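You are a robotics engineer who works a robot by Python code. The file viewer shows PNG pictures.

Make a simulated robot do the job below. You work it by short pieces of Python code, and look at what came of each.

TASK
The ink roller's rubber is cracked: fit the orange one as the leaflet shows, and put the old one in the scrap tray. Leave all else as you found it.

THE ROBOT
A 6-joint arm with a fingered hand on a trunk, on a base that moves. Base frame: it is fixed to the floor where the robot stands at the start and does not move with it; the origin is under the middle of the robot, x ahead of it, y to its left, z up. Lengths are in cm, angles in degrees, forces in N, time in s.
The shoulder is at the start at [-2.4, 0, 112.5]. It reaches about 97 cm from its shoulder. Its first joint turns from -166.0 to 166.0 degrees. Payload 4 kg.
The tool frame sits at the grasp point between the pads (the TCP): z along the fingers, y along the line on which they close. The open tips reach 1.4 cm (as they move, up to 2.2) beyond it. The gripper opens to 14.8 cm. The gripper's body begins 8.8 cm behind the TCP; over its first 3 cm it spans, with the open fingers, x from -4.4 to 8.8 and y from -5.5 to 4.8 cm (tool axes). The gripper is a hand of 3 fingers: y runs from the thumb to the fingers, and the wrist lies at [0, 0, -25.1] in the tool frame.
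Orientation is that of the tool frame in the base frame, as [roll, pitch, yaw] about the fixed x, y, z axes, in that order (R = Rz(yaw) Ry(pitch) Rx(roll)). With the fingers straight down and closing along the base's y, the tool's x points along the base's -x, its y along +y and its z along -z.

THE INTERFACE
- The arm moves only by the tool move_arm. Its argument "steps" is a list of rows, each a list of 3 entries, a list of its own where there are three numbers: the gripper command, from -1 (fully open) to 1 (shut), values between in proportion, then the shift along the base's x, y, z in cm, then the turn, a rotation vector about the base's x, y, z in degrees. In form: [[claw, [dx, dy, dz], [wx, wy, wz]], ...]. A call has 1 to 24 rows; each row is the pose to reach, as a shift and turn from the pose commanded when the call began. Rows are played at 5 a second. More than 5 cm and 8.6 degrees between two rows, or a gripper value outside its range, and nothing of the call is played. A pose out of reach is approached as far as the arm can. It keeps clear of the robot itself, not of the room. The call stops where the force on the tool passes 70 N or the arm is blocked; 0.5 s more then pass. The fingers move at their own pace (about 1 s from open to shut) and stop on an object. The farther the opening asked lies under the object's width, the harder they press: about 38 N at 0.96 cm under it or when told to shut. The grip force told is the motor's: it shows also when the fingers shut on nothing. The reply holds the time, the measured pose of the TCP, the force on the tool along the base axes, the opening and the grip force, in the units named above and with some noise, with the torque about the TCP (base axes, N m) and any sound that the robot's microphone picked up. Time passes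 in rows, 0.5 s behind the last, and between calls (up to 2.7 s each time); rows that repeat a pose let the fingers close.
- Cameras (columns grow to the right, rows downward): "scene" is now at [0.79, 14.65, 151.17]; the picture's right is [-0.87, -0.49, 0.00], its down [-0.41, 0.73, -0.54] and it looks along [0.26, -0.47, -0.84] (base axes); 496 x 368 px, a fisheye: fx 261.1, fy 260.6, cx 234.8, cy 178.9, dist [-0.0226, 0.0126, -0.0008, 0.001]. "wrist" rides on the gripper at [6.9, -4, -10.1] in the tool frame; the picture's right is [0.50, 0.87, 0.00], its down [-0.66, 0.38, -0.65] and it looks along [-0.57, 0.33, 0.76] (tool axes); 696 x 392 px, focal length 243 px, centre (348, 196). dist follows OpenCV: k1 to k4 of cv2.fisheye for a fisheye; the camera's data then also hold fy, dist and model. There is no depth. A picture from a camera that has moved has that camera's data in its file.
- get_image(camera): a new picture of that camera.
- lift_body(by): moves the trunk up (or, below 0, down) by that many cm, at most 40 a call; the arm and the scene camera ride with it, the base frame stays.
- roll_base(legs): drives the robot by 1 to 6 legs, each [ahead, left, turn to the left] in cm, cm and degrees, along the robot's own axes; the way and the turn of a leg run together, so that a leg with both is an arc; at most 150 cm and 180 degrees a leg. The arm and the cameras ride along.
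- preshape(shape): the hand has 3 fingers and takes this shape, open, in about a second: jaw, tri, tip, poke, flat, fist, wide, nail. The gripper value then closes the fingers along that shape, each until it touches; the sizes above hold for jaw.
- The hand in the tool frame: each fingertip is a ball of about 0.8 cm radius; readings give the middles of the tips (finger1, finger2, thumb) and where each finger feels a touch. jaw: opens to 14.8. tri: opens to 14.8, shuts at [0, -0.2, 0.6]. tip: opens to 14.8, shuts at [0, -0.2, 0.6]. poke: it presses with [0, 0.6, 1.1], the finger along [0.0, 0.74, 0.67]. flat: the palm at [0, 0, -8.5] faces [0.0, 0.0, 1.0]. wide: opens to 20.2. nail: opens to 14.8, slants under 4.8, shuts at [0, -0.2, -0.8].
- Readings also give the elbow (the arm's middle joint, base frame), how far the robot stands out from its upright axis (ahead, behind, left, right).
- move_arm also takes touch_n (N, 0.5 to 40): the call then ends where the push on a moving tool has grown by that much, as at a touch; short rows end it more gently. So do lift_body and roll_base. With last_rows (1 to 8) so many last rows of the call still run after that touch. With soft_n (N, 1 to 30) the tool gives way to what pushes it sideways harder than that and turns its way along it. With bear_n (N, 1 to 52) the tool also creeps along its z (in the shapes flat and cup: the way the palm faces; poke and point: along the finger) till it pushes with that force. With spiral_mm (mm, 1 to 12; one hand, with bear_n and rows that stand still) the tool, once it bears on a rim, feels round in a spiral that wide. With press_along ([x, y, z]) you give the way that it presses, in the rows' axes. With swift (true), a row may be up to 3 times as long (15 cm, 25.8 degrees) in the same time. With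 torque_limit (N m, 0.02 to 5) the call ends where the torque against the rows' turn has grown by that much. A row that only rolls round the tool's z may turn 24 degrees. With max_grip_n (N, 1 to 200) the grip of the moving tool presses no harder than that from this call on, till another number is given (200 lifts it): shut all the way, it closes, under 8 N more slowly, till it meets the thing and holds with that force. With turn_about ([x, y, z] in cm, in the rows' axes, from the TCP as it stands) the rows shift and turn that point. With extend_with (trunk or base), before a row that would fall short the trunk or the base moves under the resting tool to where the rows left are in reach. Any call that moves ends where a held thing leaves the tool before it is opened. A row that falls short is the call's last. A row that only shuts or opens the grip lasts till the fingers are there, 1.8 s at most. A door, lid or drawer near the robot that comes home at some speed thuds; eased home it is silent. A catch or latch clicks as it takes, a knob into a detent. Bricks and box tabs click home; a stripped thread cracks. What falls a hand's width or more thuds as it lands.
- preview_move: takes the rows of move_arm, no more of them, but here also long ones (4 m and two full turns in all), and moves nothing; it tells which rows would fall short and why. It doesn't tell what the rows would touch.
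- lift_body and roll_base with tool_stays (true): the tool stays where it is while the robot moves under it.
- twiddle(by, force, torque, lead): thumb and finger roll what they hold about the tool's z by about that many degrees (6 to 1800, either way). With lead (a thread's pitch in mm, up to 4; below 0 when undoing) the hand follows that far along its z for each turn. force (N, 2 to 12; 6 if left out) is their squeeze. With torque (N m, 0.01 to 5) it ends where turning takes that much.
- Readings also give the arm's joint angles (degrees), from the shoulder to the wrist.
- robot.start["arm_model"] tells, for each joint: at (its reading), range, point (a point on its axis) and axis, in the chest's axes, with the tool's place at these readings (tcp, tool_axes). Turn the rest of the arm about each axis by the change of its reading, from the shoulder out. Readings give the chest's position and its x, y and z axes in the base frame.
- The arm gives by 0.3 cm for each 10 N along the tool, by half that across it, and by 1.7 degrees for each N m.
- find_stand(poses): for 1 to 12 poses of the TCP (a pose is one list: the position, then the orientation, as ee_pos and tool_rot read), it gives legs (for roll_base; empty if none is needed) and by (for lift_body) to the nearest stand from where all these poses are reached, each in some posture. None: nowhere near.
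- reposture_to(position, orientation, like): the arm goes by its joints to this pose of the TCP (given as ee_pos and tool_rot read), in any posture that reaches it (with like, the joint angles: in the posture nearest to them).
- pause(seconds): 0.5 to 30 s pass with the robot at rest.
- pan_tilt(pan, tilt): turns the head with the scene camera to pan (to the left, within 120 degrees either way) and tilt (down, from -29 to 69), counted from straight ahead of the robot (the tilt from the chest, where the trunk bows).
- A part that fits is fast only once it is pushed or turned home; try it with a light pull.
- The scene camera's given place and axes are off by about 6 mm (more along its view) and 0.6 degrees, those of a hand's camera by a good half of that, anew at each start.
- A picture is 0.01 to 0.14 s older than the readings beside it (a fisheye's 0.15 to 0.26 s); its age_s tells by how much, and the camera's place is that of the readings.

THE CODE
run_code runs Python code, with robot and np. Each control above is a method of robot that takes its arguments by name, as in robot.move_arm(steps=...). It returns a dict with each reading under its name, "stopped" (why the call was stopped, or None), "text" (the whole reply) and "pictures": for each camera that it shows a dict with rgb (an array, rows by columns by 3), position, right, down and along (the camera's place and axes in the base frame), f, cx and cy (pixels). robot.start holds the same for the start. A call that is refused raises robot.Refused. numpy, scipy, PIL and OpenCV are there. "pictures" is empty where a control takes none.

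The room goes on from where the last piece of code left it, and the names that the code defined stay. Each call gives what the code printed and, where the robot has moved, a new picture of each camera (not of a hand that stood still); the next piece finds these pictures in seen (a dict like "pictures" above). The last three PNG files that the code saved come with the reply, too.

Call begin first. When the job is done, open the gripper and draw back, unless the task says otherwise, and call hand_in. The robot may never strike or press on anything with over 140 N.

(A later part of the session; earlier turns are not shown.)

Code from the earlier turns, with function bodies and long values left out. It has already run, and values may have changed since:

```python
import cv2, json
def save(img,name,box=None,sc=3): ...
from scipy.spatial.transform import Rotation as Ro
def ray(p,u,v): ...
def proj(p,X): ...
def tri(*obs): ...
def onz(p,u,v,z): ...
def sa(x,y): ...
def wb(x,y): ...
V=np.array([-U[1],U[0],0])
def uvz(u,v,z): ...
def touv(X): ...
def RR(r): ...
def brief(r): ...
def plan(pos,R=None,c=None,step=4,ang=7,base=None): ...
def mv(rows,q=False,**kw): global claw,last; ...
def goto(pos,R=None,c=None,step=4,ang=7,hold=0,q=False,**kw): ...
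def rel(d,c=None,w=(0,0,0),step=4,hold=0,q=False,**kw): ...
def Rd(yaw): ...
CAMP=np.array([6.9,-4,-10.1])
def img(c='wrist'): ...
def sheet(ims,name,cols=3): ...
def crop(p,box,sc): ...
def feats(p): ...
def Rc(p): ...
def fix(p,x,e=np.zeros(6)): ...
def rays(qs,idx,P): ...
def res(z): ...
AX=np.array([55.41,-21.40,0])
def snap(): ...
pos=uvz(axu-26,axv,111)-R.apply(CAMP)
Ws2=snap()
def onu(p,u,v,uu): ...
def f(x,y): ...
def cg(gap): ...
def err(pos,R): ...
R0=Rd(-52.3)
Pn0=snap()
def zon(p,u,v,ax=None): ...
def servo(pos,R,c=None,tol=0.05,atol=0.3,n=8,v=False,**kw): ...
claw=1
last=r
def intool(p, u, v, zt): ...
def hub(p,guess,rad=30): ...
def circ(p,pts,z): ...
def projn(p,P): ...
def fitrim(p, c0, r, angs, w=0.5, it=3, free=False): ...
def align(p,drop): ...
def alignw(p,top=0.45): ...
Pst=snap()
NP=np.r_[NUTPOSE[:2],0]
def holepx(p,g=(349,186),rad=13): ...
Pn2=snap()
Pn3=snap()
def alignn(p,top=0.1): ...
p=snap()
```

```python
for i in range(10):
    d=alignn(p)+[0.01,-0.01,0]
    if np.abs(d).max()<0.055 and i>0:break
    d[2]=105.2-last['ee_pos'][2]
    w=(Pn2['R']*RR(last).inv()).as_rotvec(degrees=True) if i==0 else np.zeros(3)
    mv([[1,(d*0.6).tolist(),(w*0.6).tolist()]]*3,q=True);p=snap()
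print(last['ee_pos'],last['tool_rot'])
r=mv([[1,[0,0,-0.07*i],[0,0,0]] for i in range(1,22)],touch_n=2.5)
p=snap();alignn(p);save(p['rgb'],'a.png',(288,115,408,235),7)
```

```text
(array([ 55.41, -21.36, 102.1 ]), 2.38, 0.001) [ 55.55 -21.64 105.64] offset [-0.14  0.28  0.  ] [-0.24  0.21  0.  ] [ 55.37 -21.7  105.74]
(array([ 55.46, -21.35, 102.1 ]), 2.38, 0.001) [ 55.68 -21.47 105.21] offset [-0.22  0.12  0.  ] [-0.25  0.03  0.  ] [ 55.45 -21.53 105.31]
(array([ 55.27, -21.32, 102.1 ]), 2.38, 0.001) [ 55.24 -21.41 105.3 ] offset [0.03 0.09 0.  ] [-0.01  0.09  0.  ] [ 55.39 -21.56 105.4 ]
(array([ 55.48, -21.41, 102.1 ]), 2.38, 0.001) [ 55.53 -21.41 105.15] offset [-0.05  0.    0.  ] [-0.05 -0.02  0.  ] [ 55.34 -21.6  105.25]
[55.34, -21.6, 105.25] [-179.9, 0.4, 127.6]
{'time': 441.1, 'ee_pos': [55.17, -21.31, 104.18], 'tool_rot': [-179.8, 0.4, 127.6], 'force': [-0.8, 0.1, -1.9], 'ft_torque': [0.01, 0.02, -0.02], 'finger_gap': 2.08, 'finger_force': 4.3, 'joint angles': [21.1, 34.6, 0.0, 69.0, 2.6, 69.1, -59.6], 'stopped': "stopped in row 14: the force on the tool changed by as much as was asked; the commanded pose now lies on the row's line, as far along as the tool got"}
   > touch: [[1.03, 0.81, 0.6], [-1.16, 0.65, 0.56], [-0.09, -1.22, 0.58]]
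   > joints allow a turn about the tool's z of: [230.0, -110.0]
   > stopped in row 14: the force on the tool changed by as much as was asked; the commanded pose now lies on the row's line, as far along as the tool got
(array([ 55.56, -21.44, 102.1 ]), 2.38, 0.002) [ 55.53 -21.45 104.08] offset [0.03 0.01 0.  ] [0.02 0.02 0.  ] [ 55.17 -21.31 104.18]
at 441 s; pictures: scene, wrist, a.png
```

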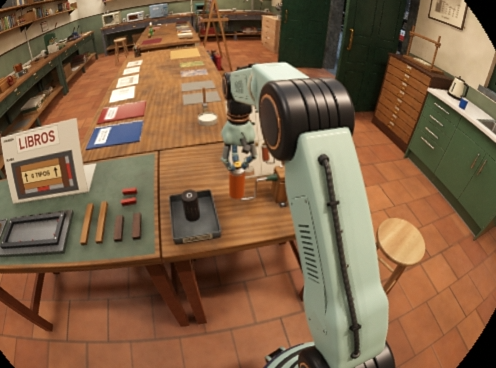

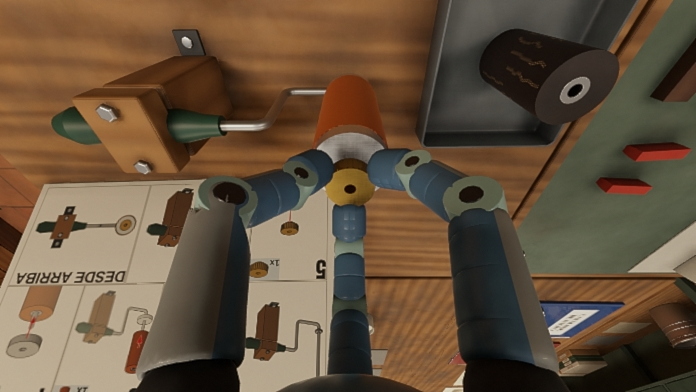

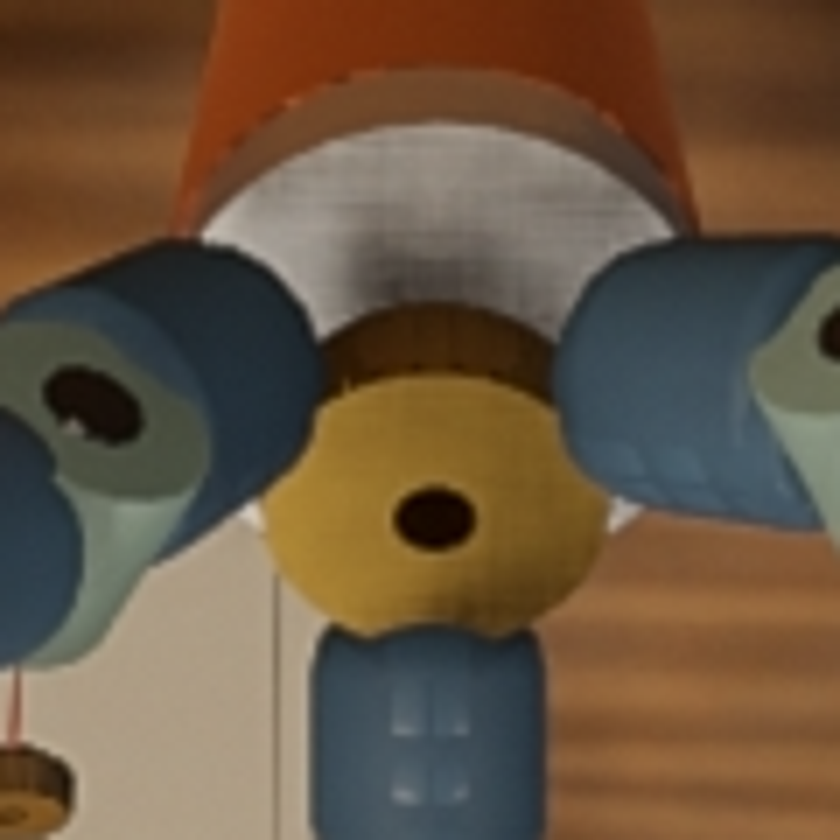

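```python
last=robot.pause(seconds=0.8);brief(last)
p=snap();alignn(p)
for i in range(4):
    if last['mean force'][2]>0.8:break
    r=mv([[1,[0,0,-0.05],[0,0,0]]]*4,q=True);print(r['ee_pos'],r['mean force'])
p=snap();alignn(p)
```

```text
{'time': 441.9, 'ee_pos': [55.17, -21.31, 104.18], 'tool_rot': [-179.8, 0.4, 127.6], 'force': [-1.6, 0.2, -1.2], 'ft_torque': [0.02, -0.01, 0.03], 'finger_gap': 2.08, 'finger_force': 4.9, 'joint angles': [21.1, 34.6, 0.0, 69.0, 2.6, 69.1, -59.6], 'stopped': None}
   > mean force: [-1.22, -0.24, -1.54]
   > touch: [[1.08, 0.94, 0.61], [-1.14, 0.73, 0.64], [-0.13, -1.21, 0.68]]
(array([ 55.56, -21.44, 102.1 ]), 2.38, 0.006) [ 55.53 -21.45 104.08] offset [0.03 0.01 0.  ] [0.02 0.02 0.  ] [ 55.17 -21.31 104.18]
[55.16, -21.31, 104.17] [-0.68, -0.11, -0.95]
[55.16, -21.32, 104.16] [-0.62, 0.21, -0.29]
[55.14, -21.33, 104.13] [-0.07, -0.38, -0.81]
[55.14, -21.33, 104.13] [-0.82, 0.15, -0.6]
(array([ 55.57, -21.44, 102.1 ]), 2.38, 0.006) [ 55.58 -21.46 104.03] offset [-0.01  0.02  0.  ] [-0.02  0.01  0.  ] [ 55.14 -21.33 104.13]
at 446 s; pictures: scene, wrist
```

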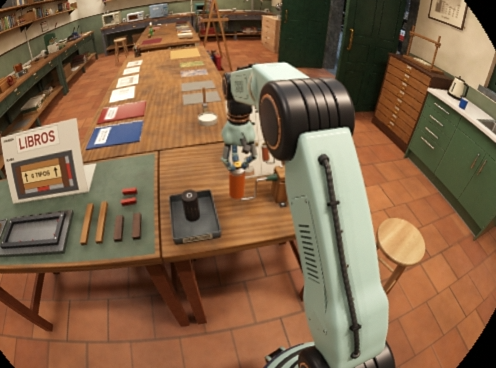

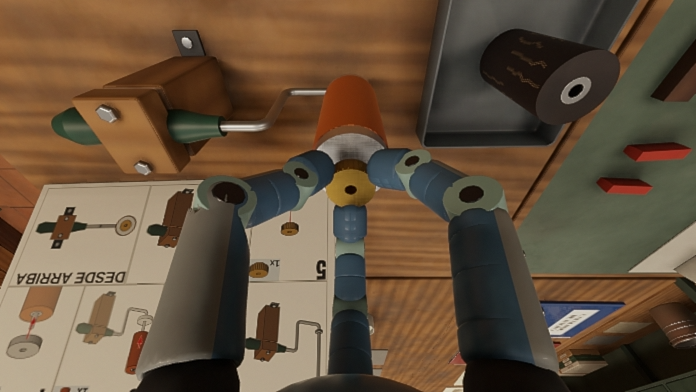

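```python
print(holepx(p),p['raw']['position']-(p['ee']+p['R'].apply(CAMP)))
for i in range(4):
    if last['mean force'][2]>0.8:break
    r=mv([[1,[0.03,0,-0.05],[0,0,0]]]*4,q=True);print(r['ee_pos'],r['mean force'])
p=snap();print(holepx(p))
last=robot.twiddle(by=540,force=6,lead=0.9,torque=0.1);brief(last)
p=snap();save(p['rgb'],'a.png',(288,115,408,235),7)
```

```text
[350.86486486 189.93712462] [ 0.2581379  -0.14274736  0.02145107]
[55.24, -21.35, 104.17] [-0.17, -0.31, 1.51]
[350.9643802  190.59854497]
{'time': 476.3, 'ee_pos': [55.35, -21.46, 104.06], 'tool_rot': [-179.9, 0.0, -52.4], 'force': [-0.8, 0.1, -0.1], 'ft_torque': [0.0, 0.01, -0.01], 'finger_gap': 3.07, 'finger_force': 0.0, 'joint angles': [21.3, 35.2, 0.0, 68.4, 3.1, 69.5, 120.2], 'stopped': None}
   > mean force: [0.55, 0.07, 0.1]
   > fingers rolled: 540.0
   > strokes: 4
at 476 s; pictures: scene, wrist, a.png
```

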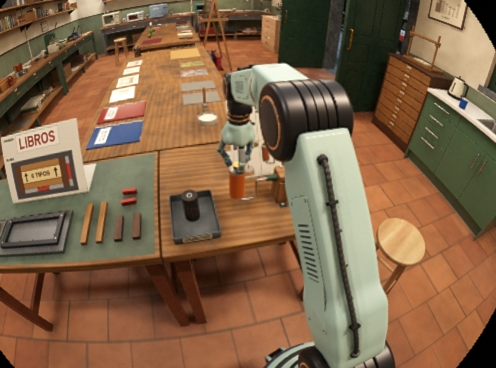

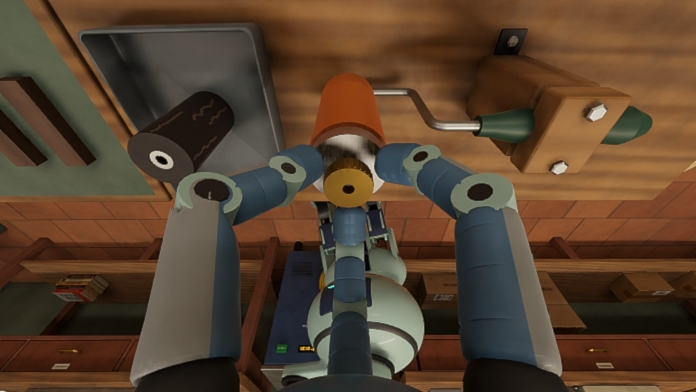

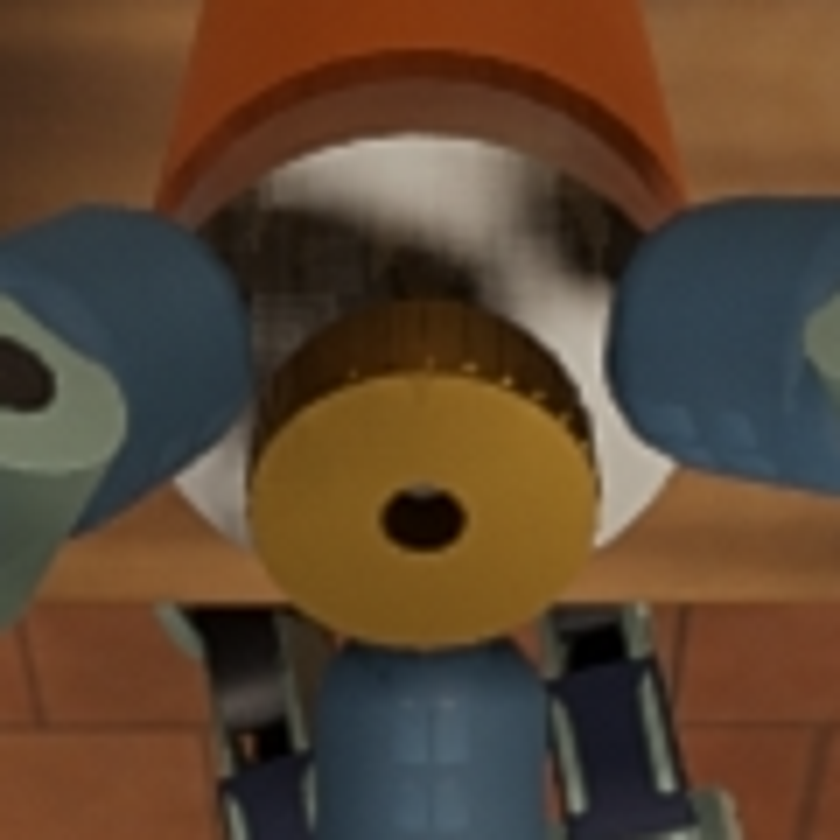

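```python
last=robot.twiddle(by=1440,force=6,lead=0.9,torque=0.1);brief(last)
p=snap();save(p['rgb'],'a.png',(288,115,408,235),7)
```

```text
{'time': 551.3, 'ee_pos': [55.31, -21.24, 103.47], 'tool_rot': [179.6, 0.5, 52.6], 'force': [-0.3, 0.5, -0.9], 'ft_torque': [0.05, 0.02, -0.01], 'finger_gap': 3.02, 'finger_force': 0.0, 'joint angles': [20.8, 34.9, 0.0, 69.5, 2.3, 68.3, 15.8], 'stopped': 'the twist at the wrist rose to the torque asked for'}
   > mean force: [0.25, 0.26, 0.09]
   > fingers rolled: 1034.0
   > strokes: 8
   > stopped: the twist at the wrist rose to the torque asked for
at 551 s; pictures: scene, wrist, a.png
```

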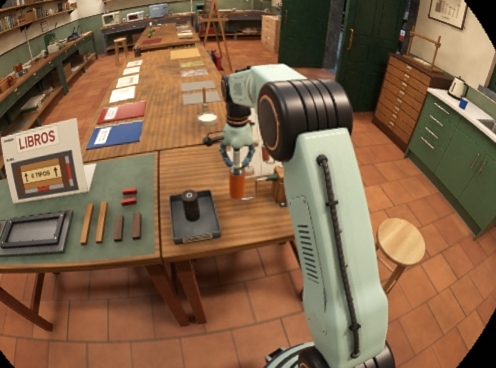

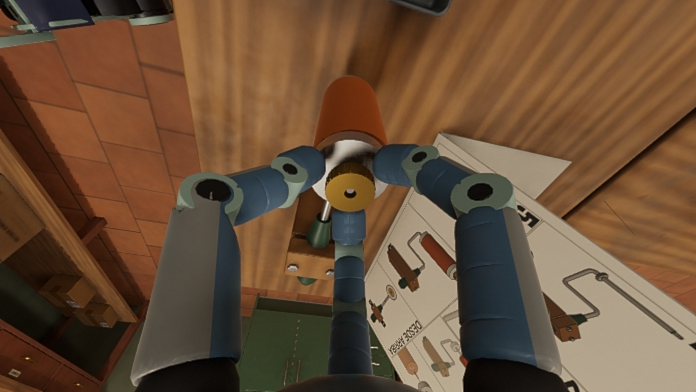

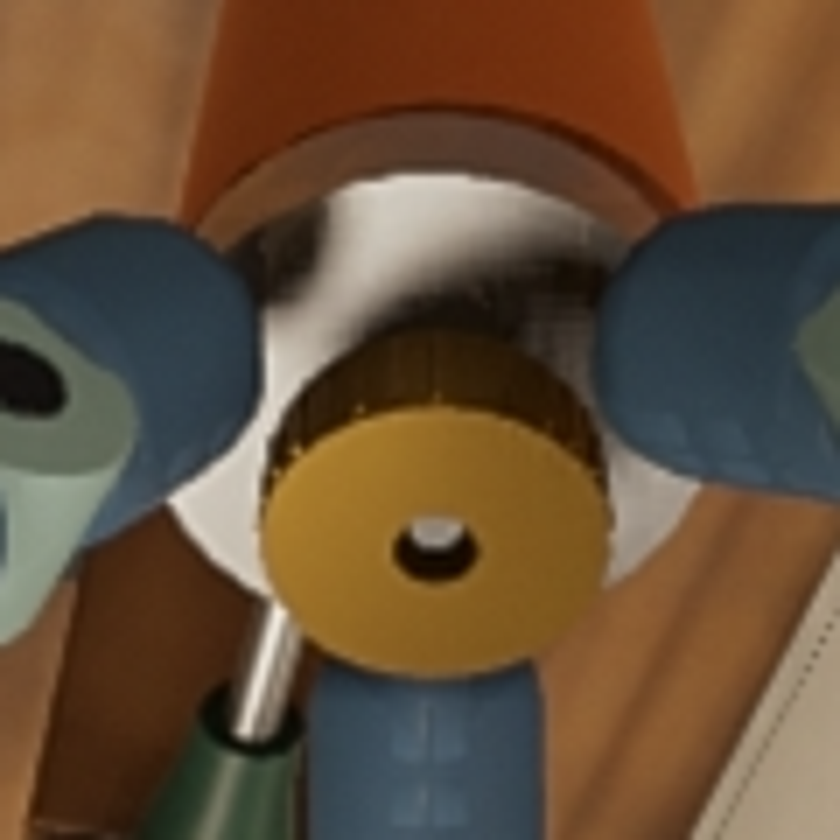

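```python
rel([0,0,0],c=cg(4.2),hold=2,q=True)
rel([0,0,6],step=1,q=True)
goto(AX+[0,0,111],R0,q=True)
Rs=Ro.from_rotvec(-V*40,degrees=True)*Rd(-52.3)
goto(pos,Rs,q=True)
goto(np.array(Ws2['ee']),Rs,c=-1,hold=3)
Ws3=snap()
sheet([cv2.resize(q['rgb'][::-1,::-1][130:220,298:398],None,fx=8,fy=8,interpolation=cv2.INTER_CUBIC) for q in (Ws2,Ws3)],'a.png',2)
```

```text
{'time': 559.5, 'ee_pos': [44.21, -17.14, 100.78], 'tool_rot': [157.3, 33.7, 120.9], 'force': [0.0, 0.6, 0.0], 'ft_torque': [-0.01, 0.0, -0.03], 'finger_gap': 14.67, 'finger_force': 0.0, 'joint angles': [20.0, 7.0, 0.0, 135.4, -4.0, -9.5, -52.7], 'stopped': None}
   > mean force: [0.34, -0.16, 0.06]
   > joints allow a turn about the tool's z of: [230.0, -120.0]
at 559 s; pictures: scene, wrist, a.png
```

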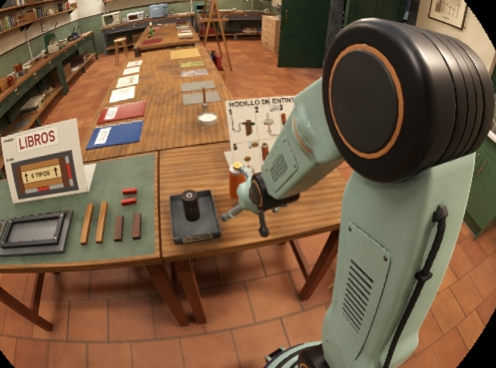

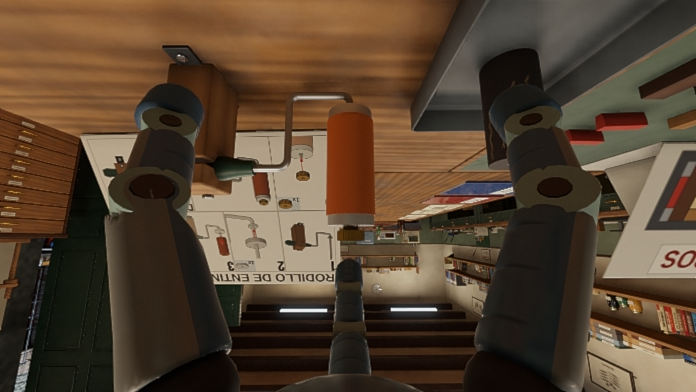

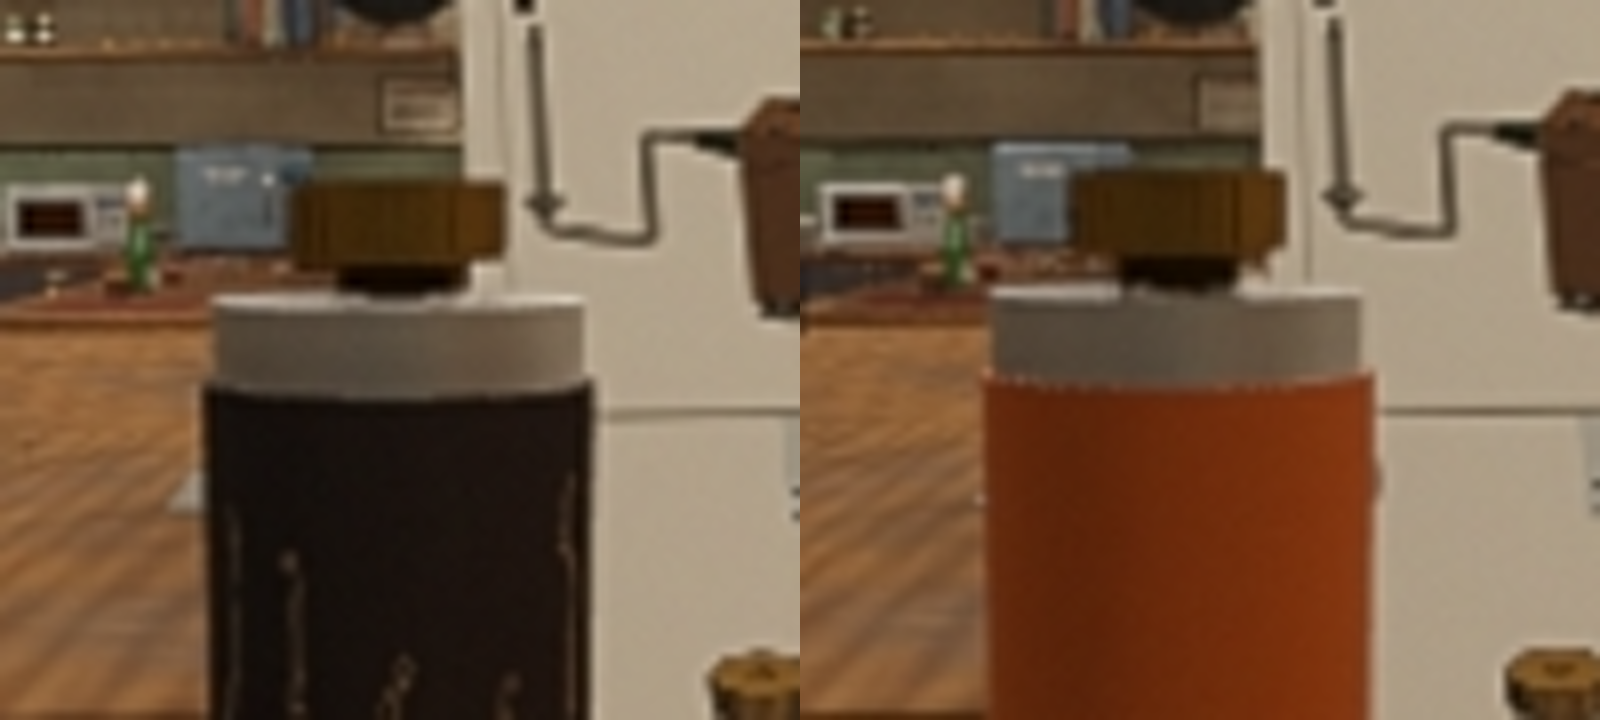

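```python
goto(pos+[0,0,2],Rs,q=True)
goto(AX+[0,0,111],R0,c=cg(4.2),q=True)
goto(AX+[0,0,106],R0,q=True,step=2)
servo(AX+[0,0,103.85],R0,tol=0.08,touch_n=4)
p=snap()
for i in range(5):
    X=onz(p,268+0+ (holepx(p)[0]-268),holepx(p)[1],103.62);d=X-(p['raw']['position']-p['R'].apply(CAMP));d[2]=0;print(holepx(p).round(1),d.round(2),last['ee_pos'])
    break
r=mv([[1,[0,0,0],[0,0,0]]]*5,max_grip_n=14)
Pt0=snap();save(Pt0['rgb'],'a.png',(268,100,428,260),6)
```

```text
servo err [-0.05 -0.06  0.02] [ 0.06 -0.08  0.1 ] F [0.2, 0.0, -0.5] n 2
[348.5 185.7] [-0.18  0.04  0.  ] [55.46, -21.34, 103.83]
{'time': 568.6, 'ee_pos': [55.44, -21.32, 103.78], 'tool_rot': [-179.8, -0.1, 127.6], 'force': [-0.8, -0.3, 0.3], 'ft_torque': [-0.02, 0.03, 0.01], 'finger_gap': 2.18, 'finger_force': 14.1, 'joint angles': [21.1, 35.6, 0.0, 67.9, 2.8, 69.7, -59.5], 'stopped': None}
   > mean force: [-1.06, -0.86, 0.1]
   > touch: [[1.07, 0.63, 0.47], [-1.09, 0.6, 0.51], [0.02, -1.3, 0.66]]
   > joints allow a turn about the tool's z of: [230.0, -110.0]
at 569 s; pictures: scene, wrist, a.png
```

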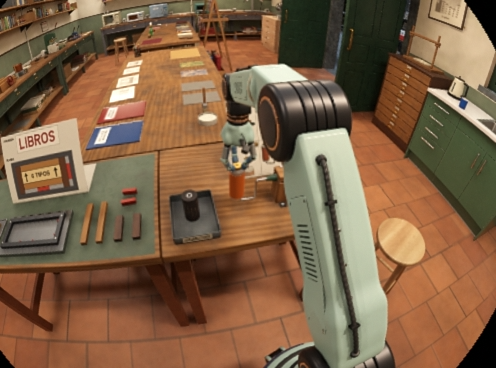

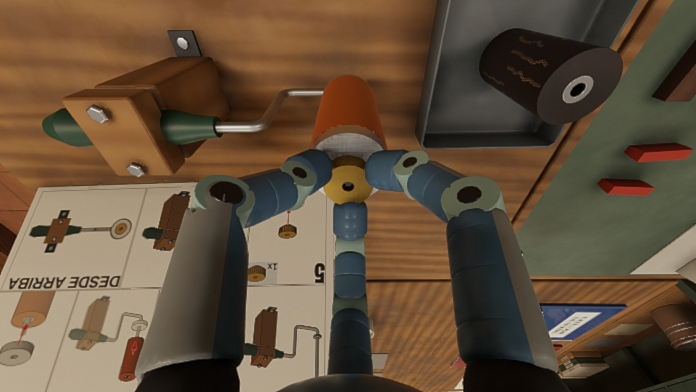

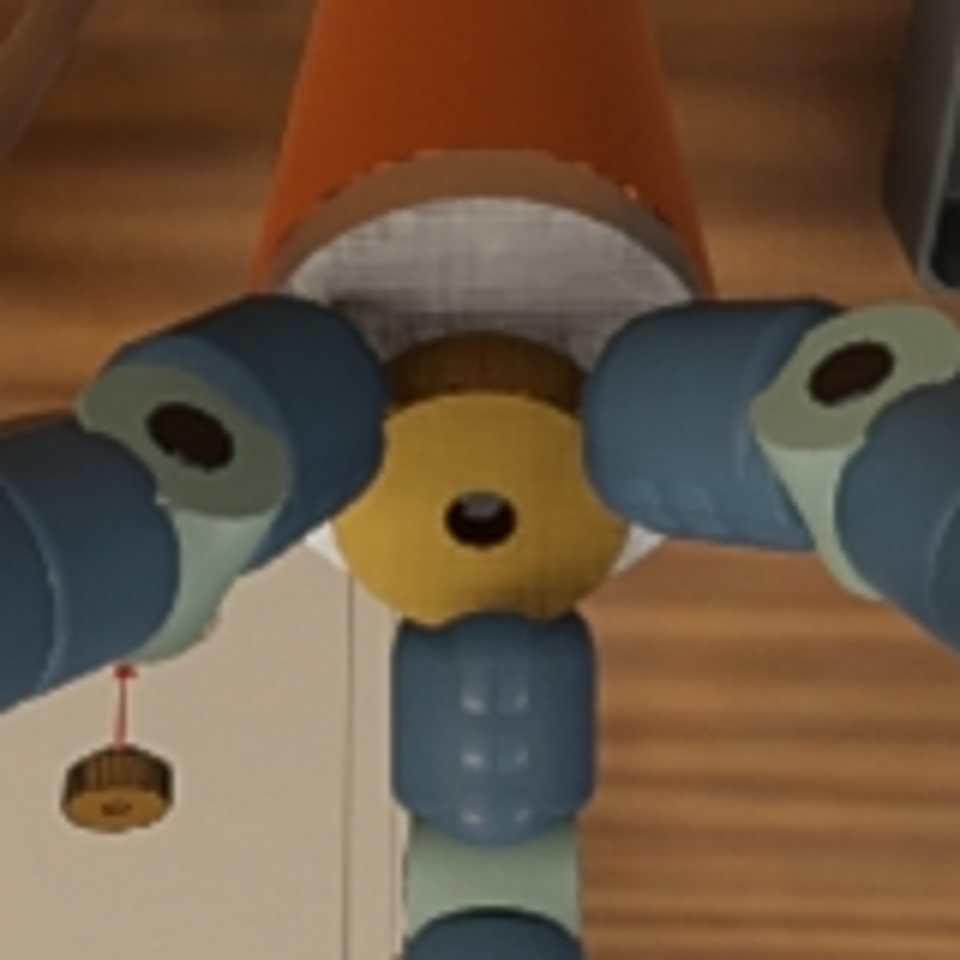

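```python
tot=0
for i in range(14):
    r=mv([[1,[0,0,0],[0,0,-2.5*k]] for k in (1,2,2,2)],q=True,torque_limit=0.2);tot+=5
    print(tot,r['tool_rot'][2],r['ft_torque'],r.get('mean force'),r['finger_gap'],[l for l in r['text'].split('\n') if 'sound' in l or 'heard' in l])
    if r['stopped'] or r['ft_torque'][2]>0.19:break
p=snap();save(p['rgb'],'a.png',(268,100,428,260),6)
```

```text
5 122.7 [0.0, 0.03, 0.15] [-0.78, -2.49, 0.04] 2.18 []
10 118.0 [-0.03, 0.05, 0.17] [0.35, -3.84, 0.17] 2.19 []
15 113.0 [-0.01, 0.02, 0.16] [-1.43, -4.17, -0.19] 2.05 []
20 107.9 [-0.02, 0.02, 0.08] [-3.72, -5.69, 0.01] 2.04 []
25 102.9 [0.0, 0.03, 0.11] [-6.55, -5.37, 0.56] 2.04 []
30 97.8 [0.01, 0.03, 0.26] [-6.78, -7.93, 0.21] 2.11 []
at 575 s; pictures: scene, wrist, a.png
```

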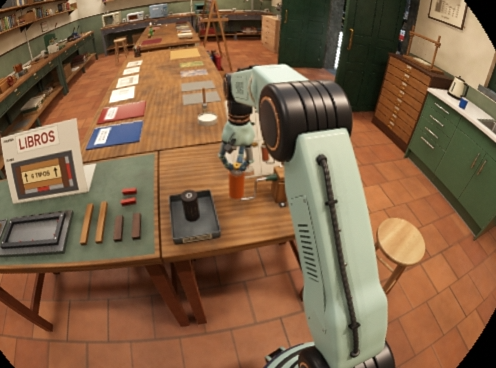

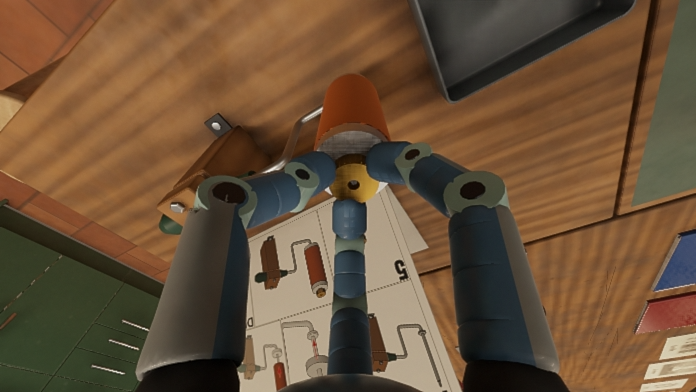

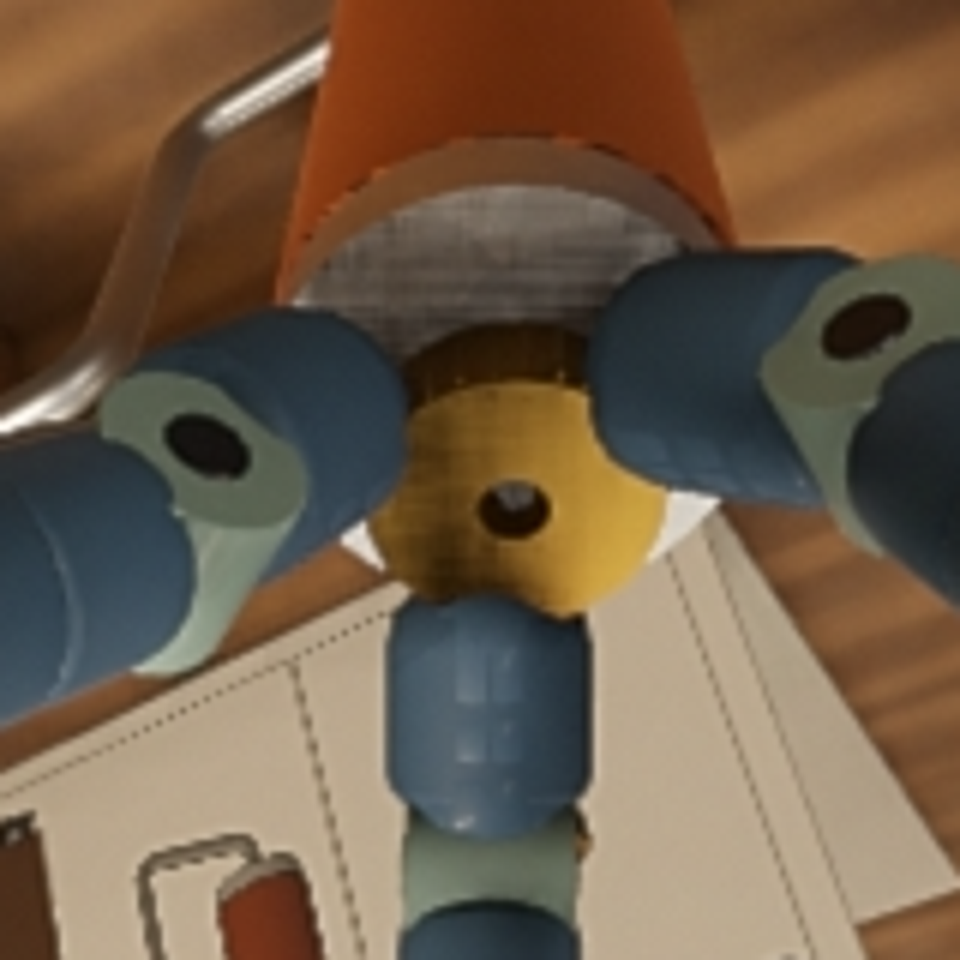

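```python
mv([[cg(g),[0,0,0],[0,0,0]] for g in (2.4,2.8,3.3,3.8,3.8)])
servo(AX+[0,0,103.85],R0,tol=0.08,touch_n=4)
Pa=snap();print(holepx(Pa))
last=robot.twiddle(by=60,force=12,lead=0.9,torque=0.25);brief(last)
Pb=snap()
sheet([crop(q,(298,135,398,225),8) for q in (Pa,Pb)],'a.png',2)
```

```text
{'time': 578.4, 'ee_pos': [55.25, -21.77, 103.79], 'tool_rot': [-179.8, -0.4, 98.3], 'force': [0.8, -0.3, 0.5], 'ft_torque': [-0.02, -0.03, -0.02], 'finger_gap': 3.56, 'finger_force': 0.0, 'joint angles': [21.7, 35.4, 0.0, 68.3, 3.2, 69.7, -31.0], 'stopped': None}
   > mean force: [-0.61, 0.33, 0.04]
   > joints allow a turn about the tool's z of: [200.0, -140.0]
servo err [0.01 0.   0.04] [0.16 0.12 0.3 ] F [0.1, 0.5, 0.7] n 6
[348.69455178 186.59949768]
{'time': 598.2, 'ee_pos': [55.1, -21.23, 103.61], 'tool_rot': [-179.9, -0.2, 104.6], 'force': [1.9, 0.1, 1.1], 'ft_torque': [-0.01, -0.03, 0.02], 'finger_gap': 2.87, 'finger_force': 0.0, 'joint angles': [21.3, 34.8, 0.0, 69.5, 3.2, 68.9, -36.9], 'stopped': 'the twist at the wrist rose to the torque asked for'}
   > mean force: [-0.07, 0.24, 0.02]
   > touch: [-, [-1.33, 1.03, 0.64], -]
   > fingers rolled: 48.0
   > strokes: 2
   > stopped: the twist at the wrist rose to the torque asked for
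at 598 s; pictures: scene, wrist, a.png
```

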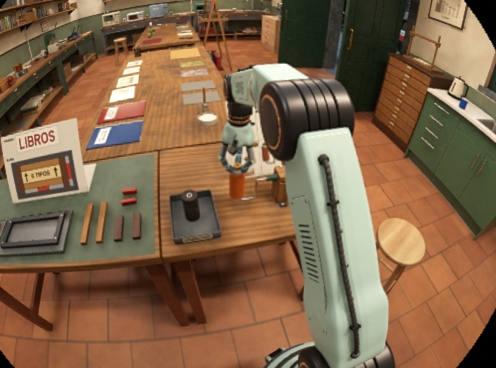

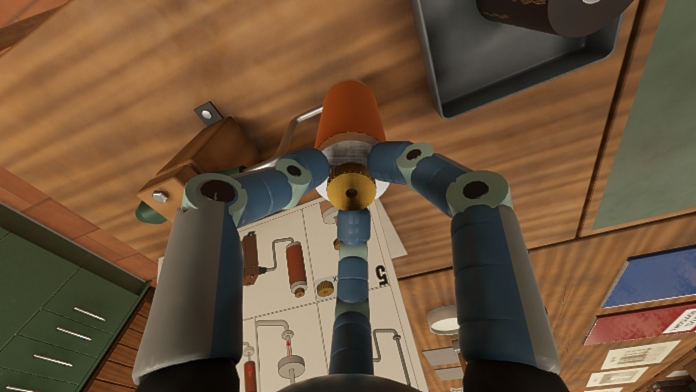

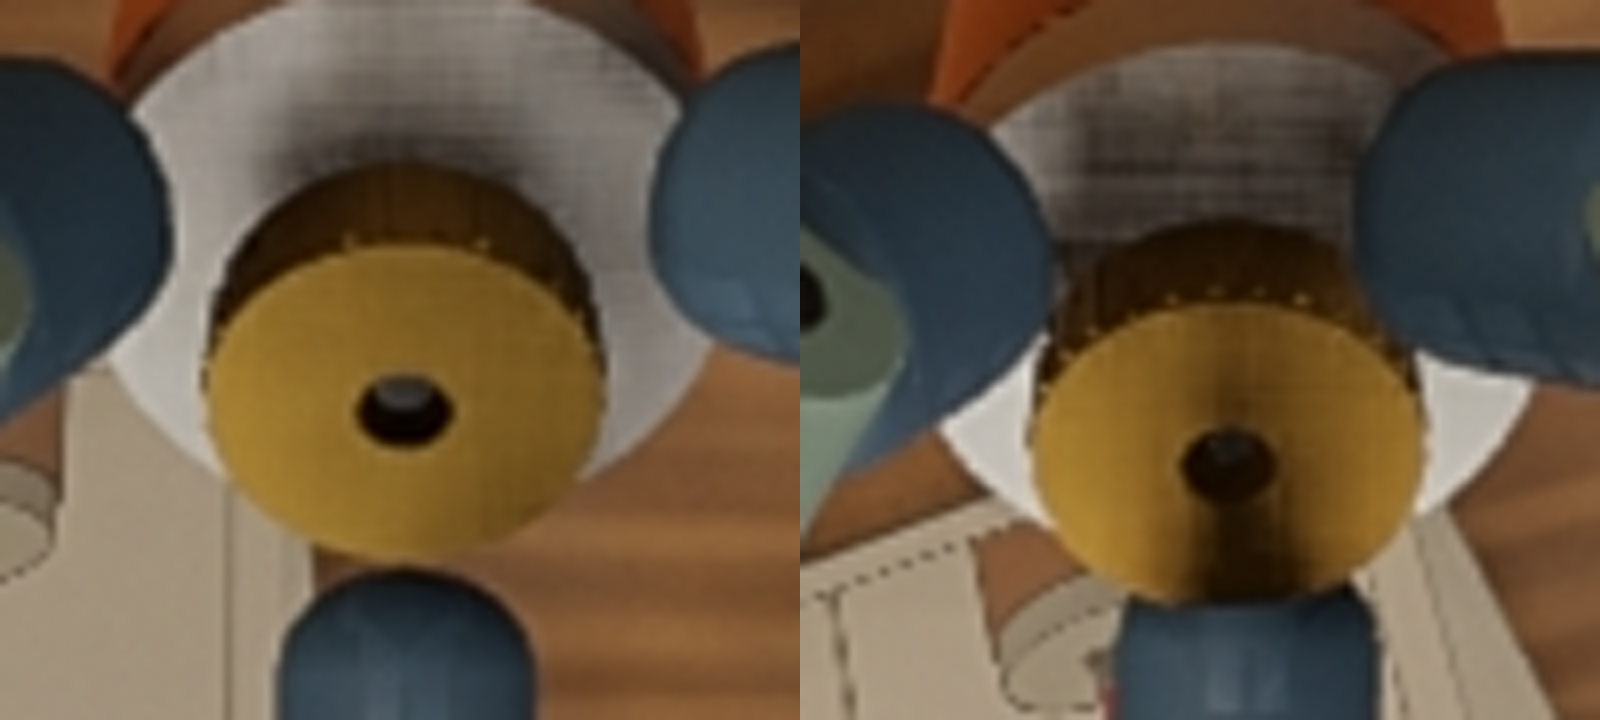

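```python
mv([[cg(g),[0,0,0],[0,0,0]] for g in (3.4,4,5,6,6)],q=True)
rel([0,0,7],step=1.2,q=True)
goto(AX+[0,0,112],R0,q=True)
goto(pos+[0,0,1],Rs,q=True)
goto(np.array(Ws2['ee']),Rs,c=-1,hold=3)
Ws4=snap()
sheet([cv2.resize(q['rgb'][::-1,::-1][135:310,288:428],None,fx=5.5,fy=5.5,interpolation=cv2.INTER_CUBIC) for q in (Ws2,Ws4)],'a.png',2)
```

```text
{'time': 606.0, 'ee_pos': [44.42, -16.86, 100.51], 'tool_rot': [157.2, 33.6, 120.7], 'force': [0.3, -0.3, -0.1], 'ft_torque': [-0.01, -0.02, 0.02], 'finger_gap': 14.72, 'finger_force': 0.1, 'joint angles': [19.4, 7.4, 0.0, 135.2, -0.6, -9.5, -55.4], 'stopped': None}
   > mean force: [0.33, -0.18, -0.03]
   > joints allow a turn about the tool's z of: [230.0, -120.0]
at 606 s; pictures: scene, wrist, a.png
```

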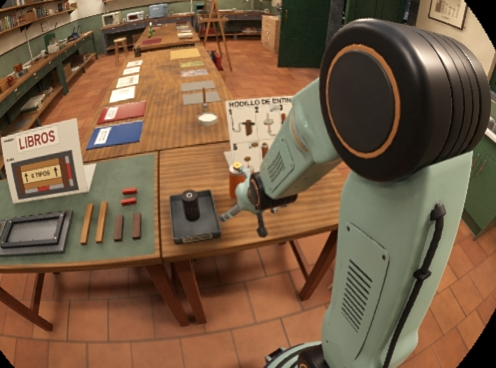

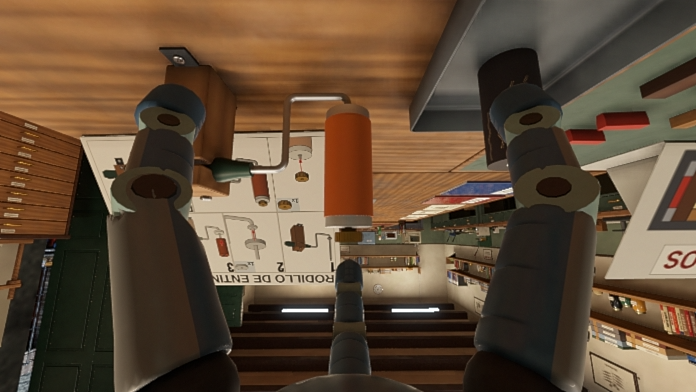

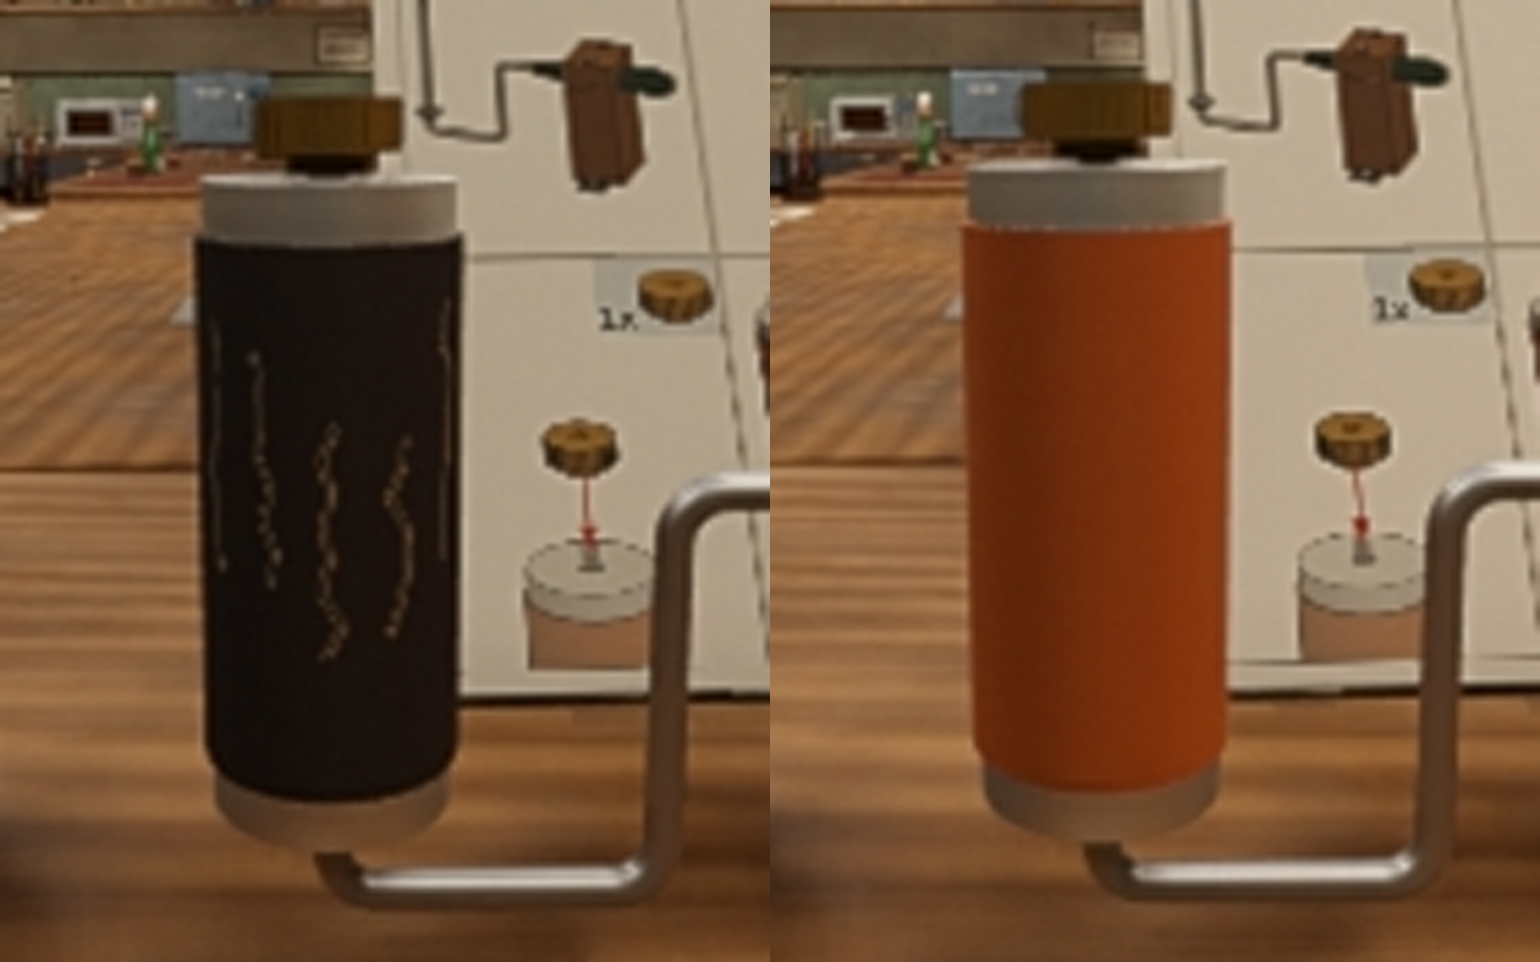

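```python
goto(pos+[0,0,6],Rs,q=True)
goto(uvz(42,-20,118),R0,q=True)
goto([14,-40,116],Rd(-30),hold=2)
save(img('scene')['rgb'],'a.png',(140,80,380,270),5)
```

```text
{'time': 610.3, 'ee_pos': [13.94, -39.83, 115.87], 'tool_rot': [179.7, 0.1, 150.1], 'force': [0.0, -0.2, -0.6], 'ft_torque': [0.01, 0.01, 0.04], 'finger_gap': 14.72, 'finger_force': 0.1, 'joint angles': [72.7, 6.0, 0.0, 101.0, 7.9, 71.0, -135.3], 'stopped': None}
   > mean force: [-0.61, -0.05, 0.02]
   > joints allow a turn about the tool's z of: [300.0, -30.0]
at 610 s; pictures: scene, wrist, a.png
```

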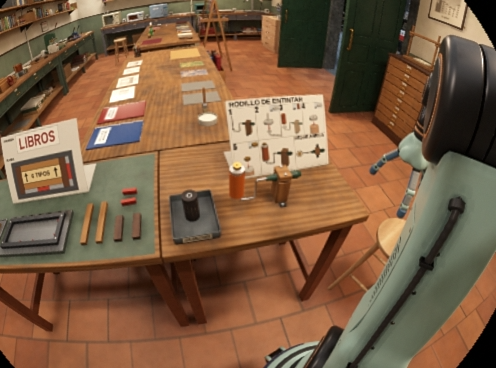

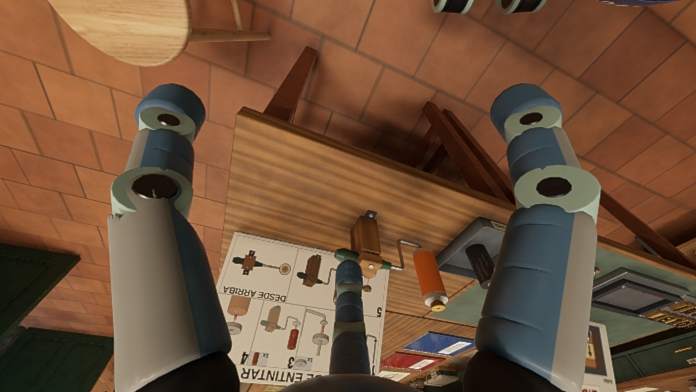

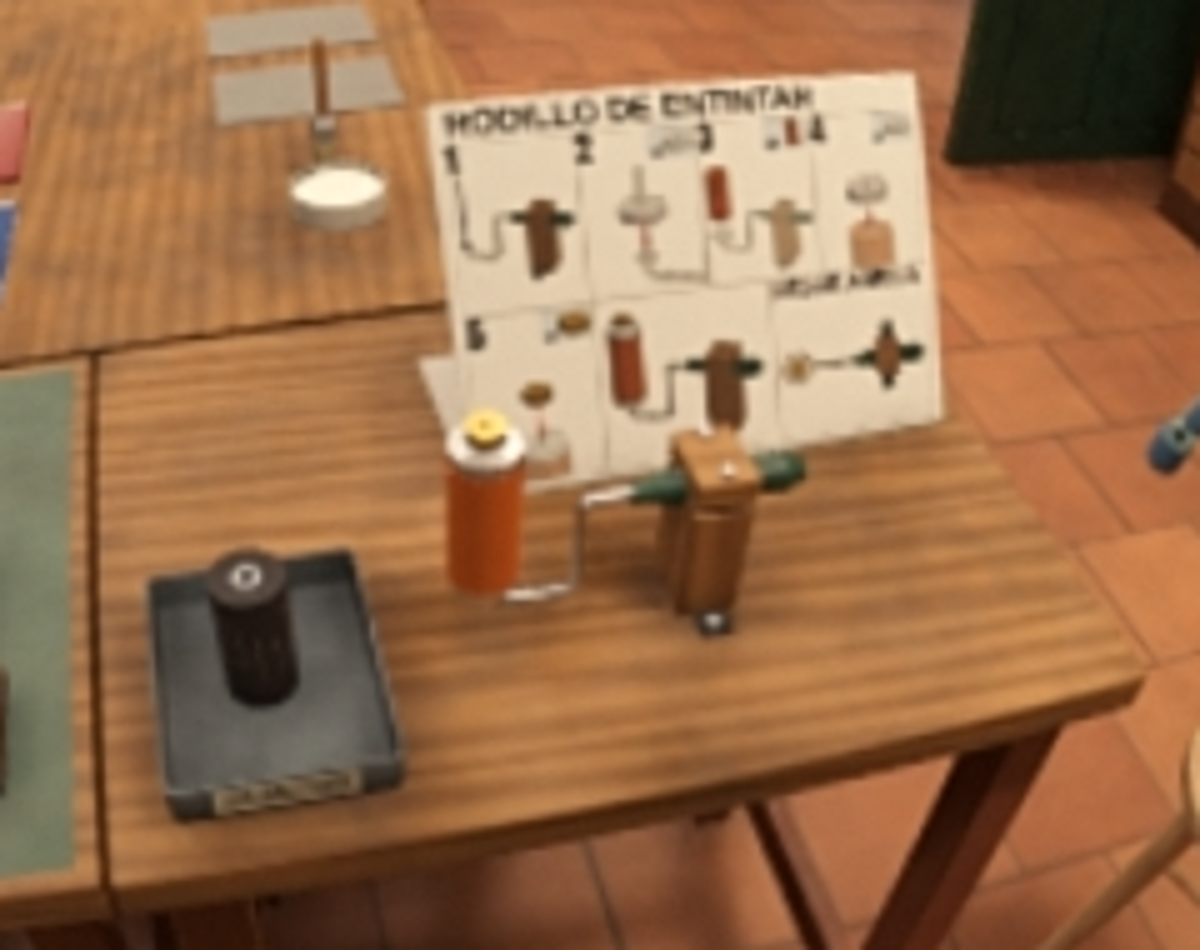

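Request:
hand_in()

```text
Handed in.
```

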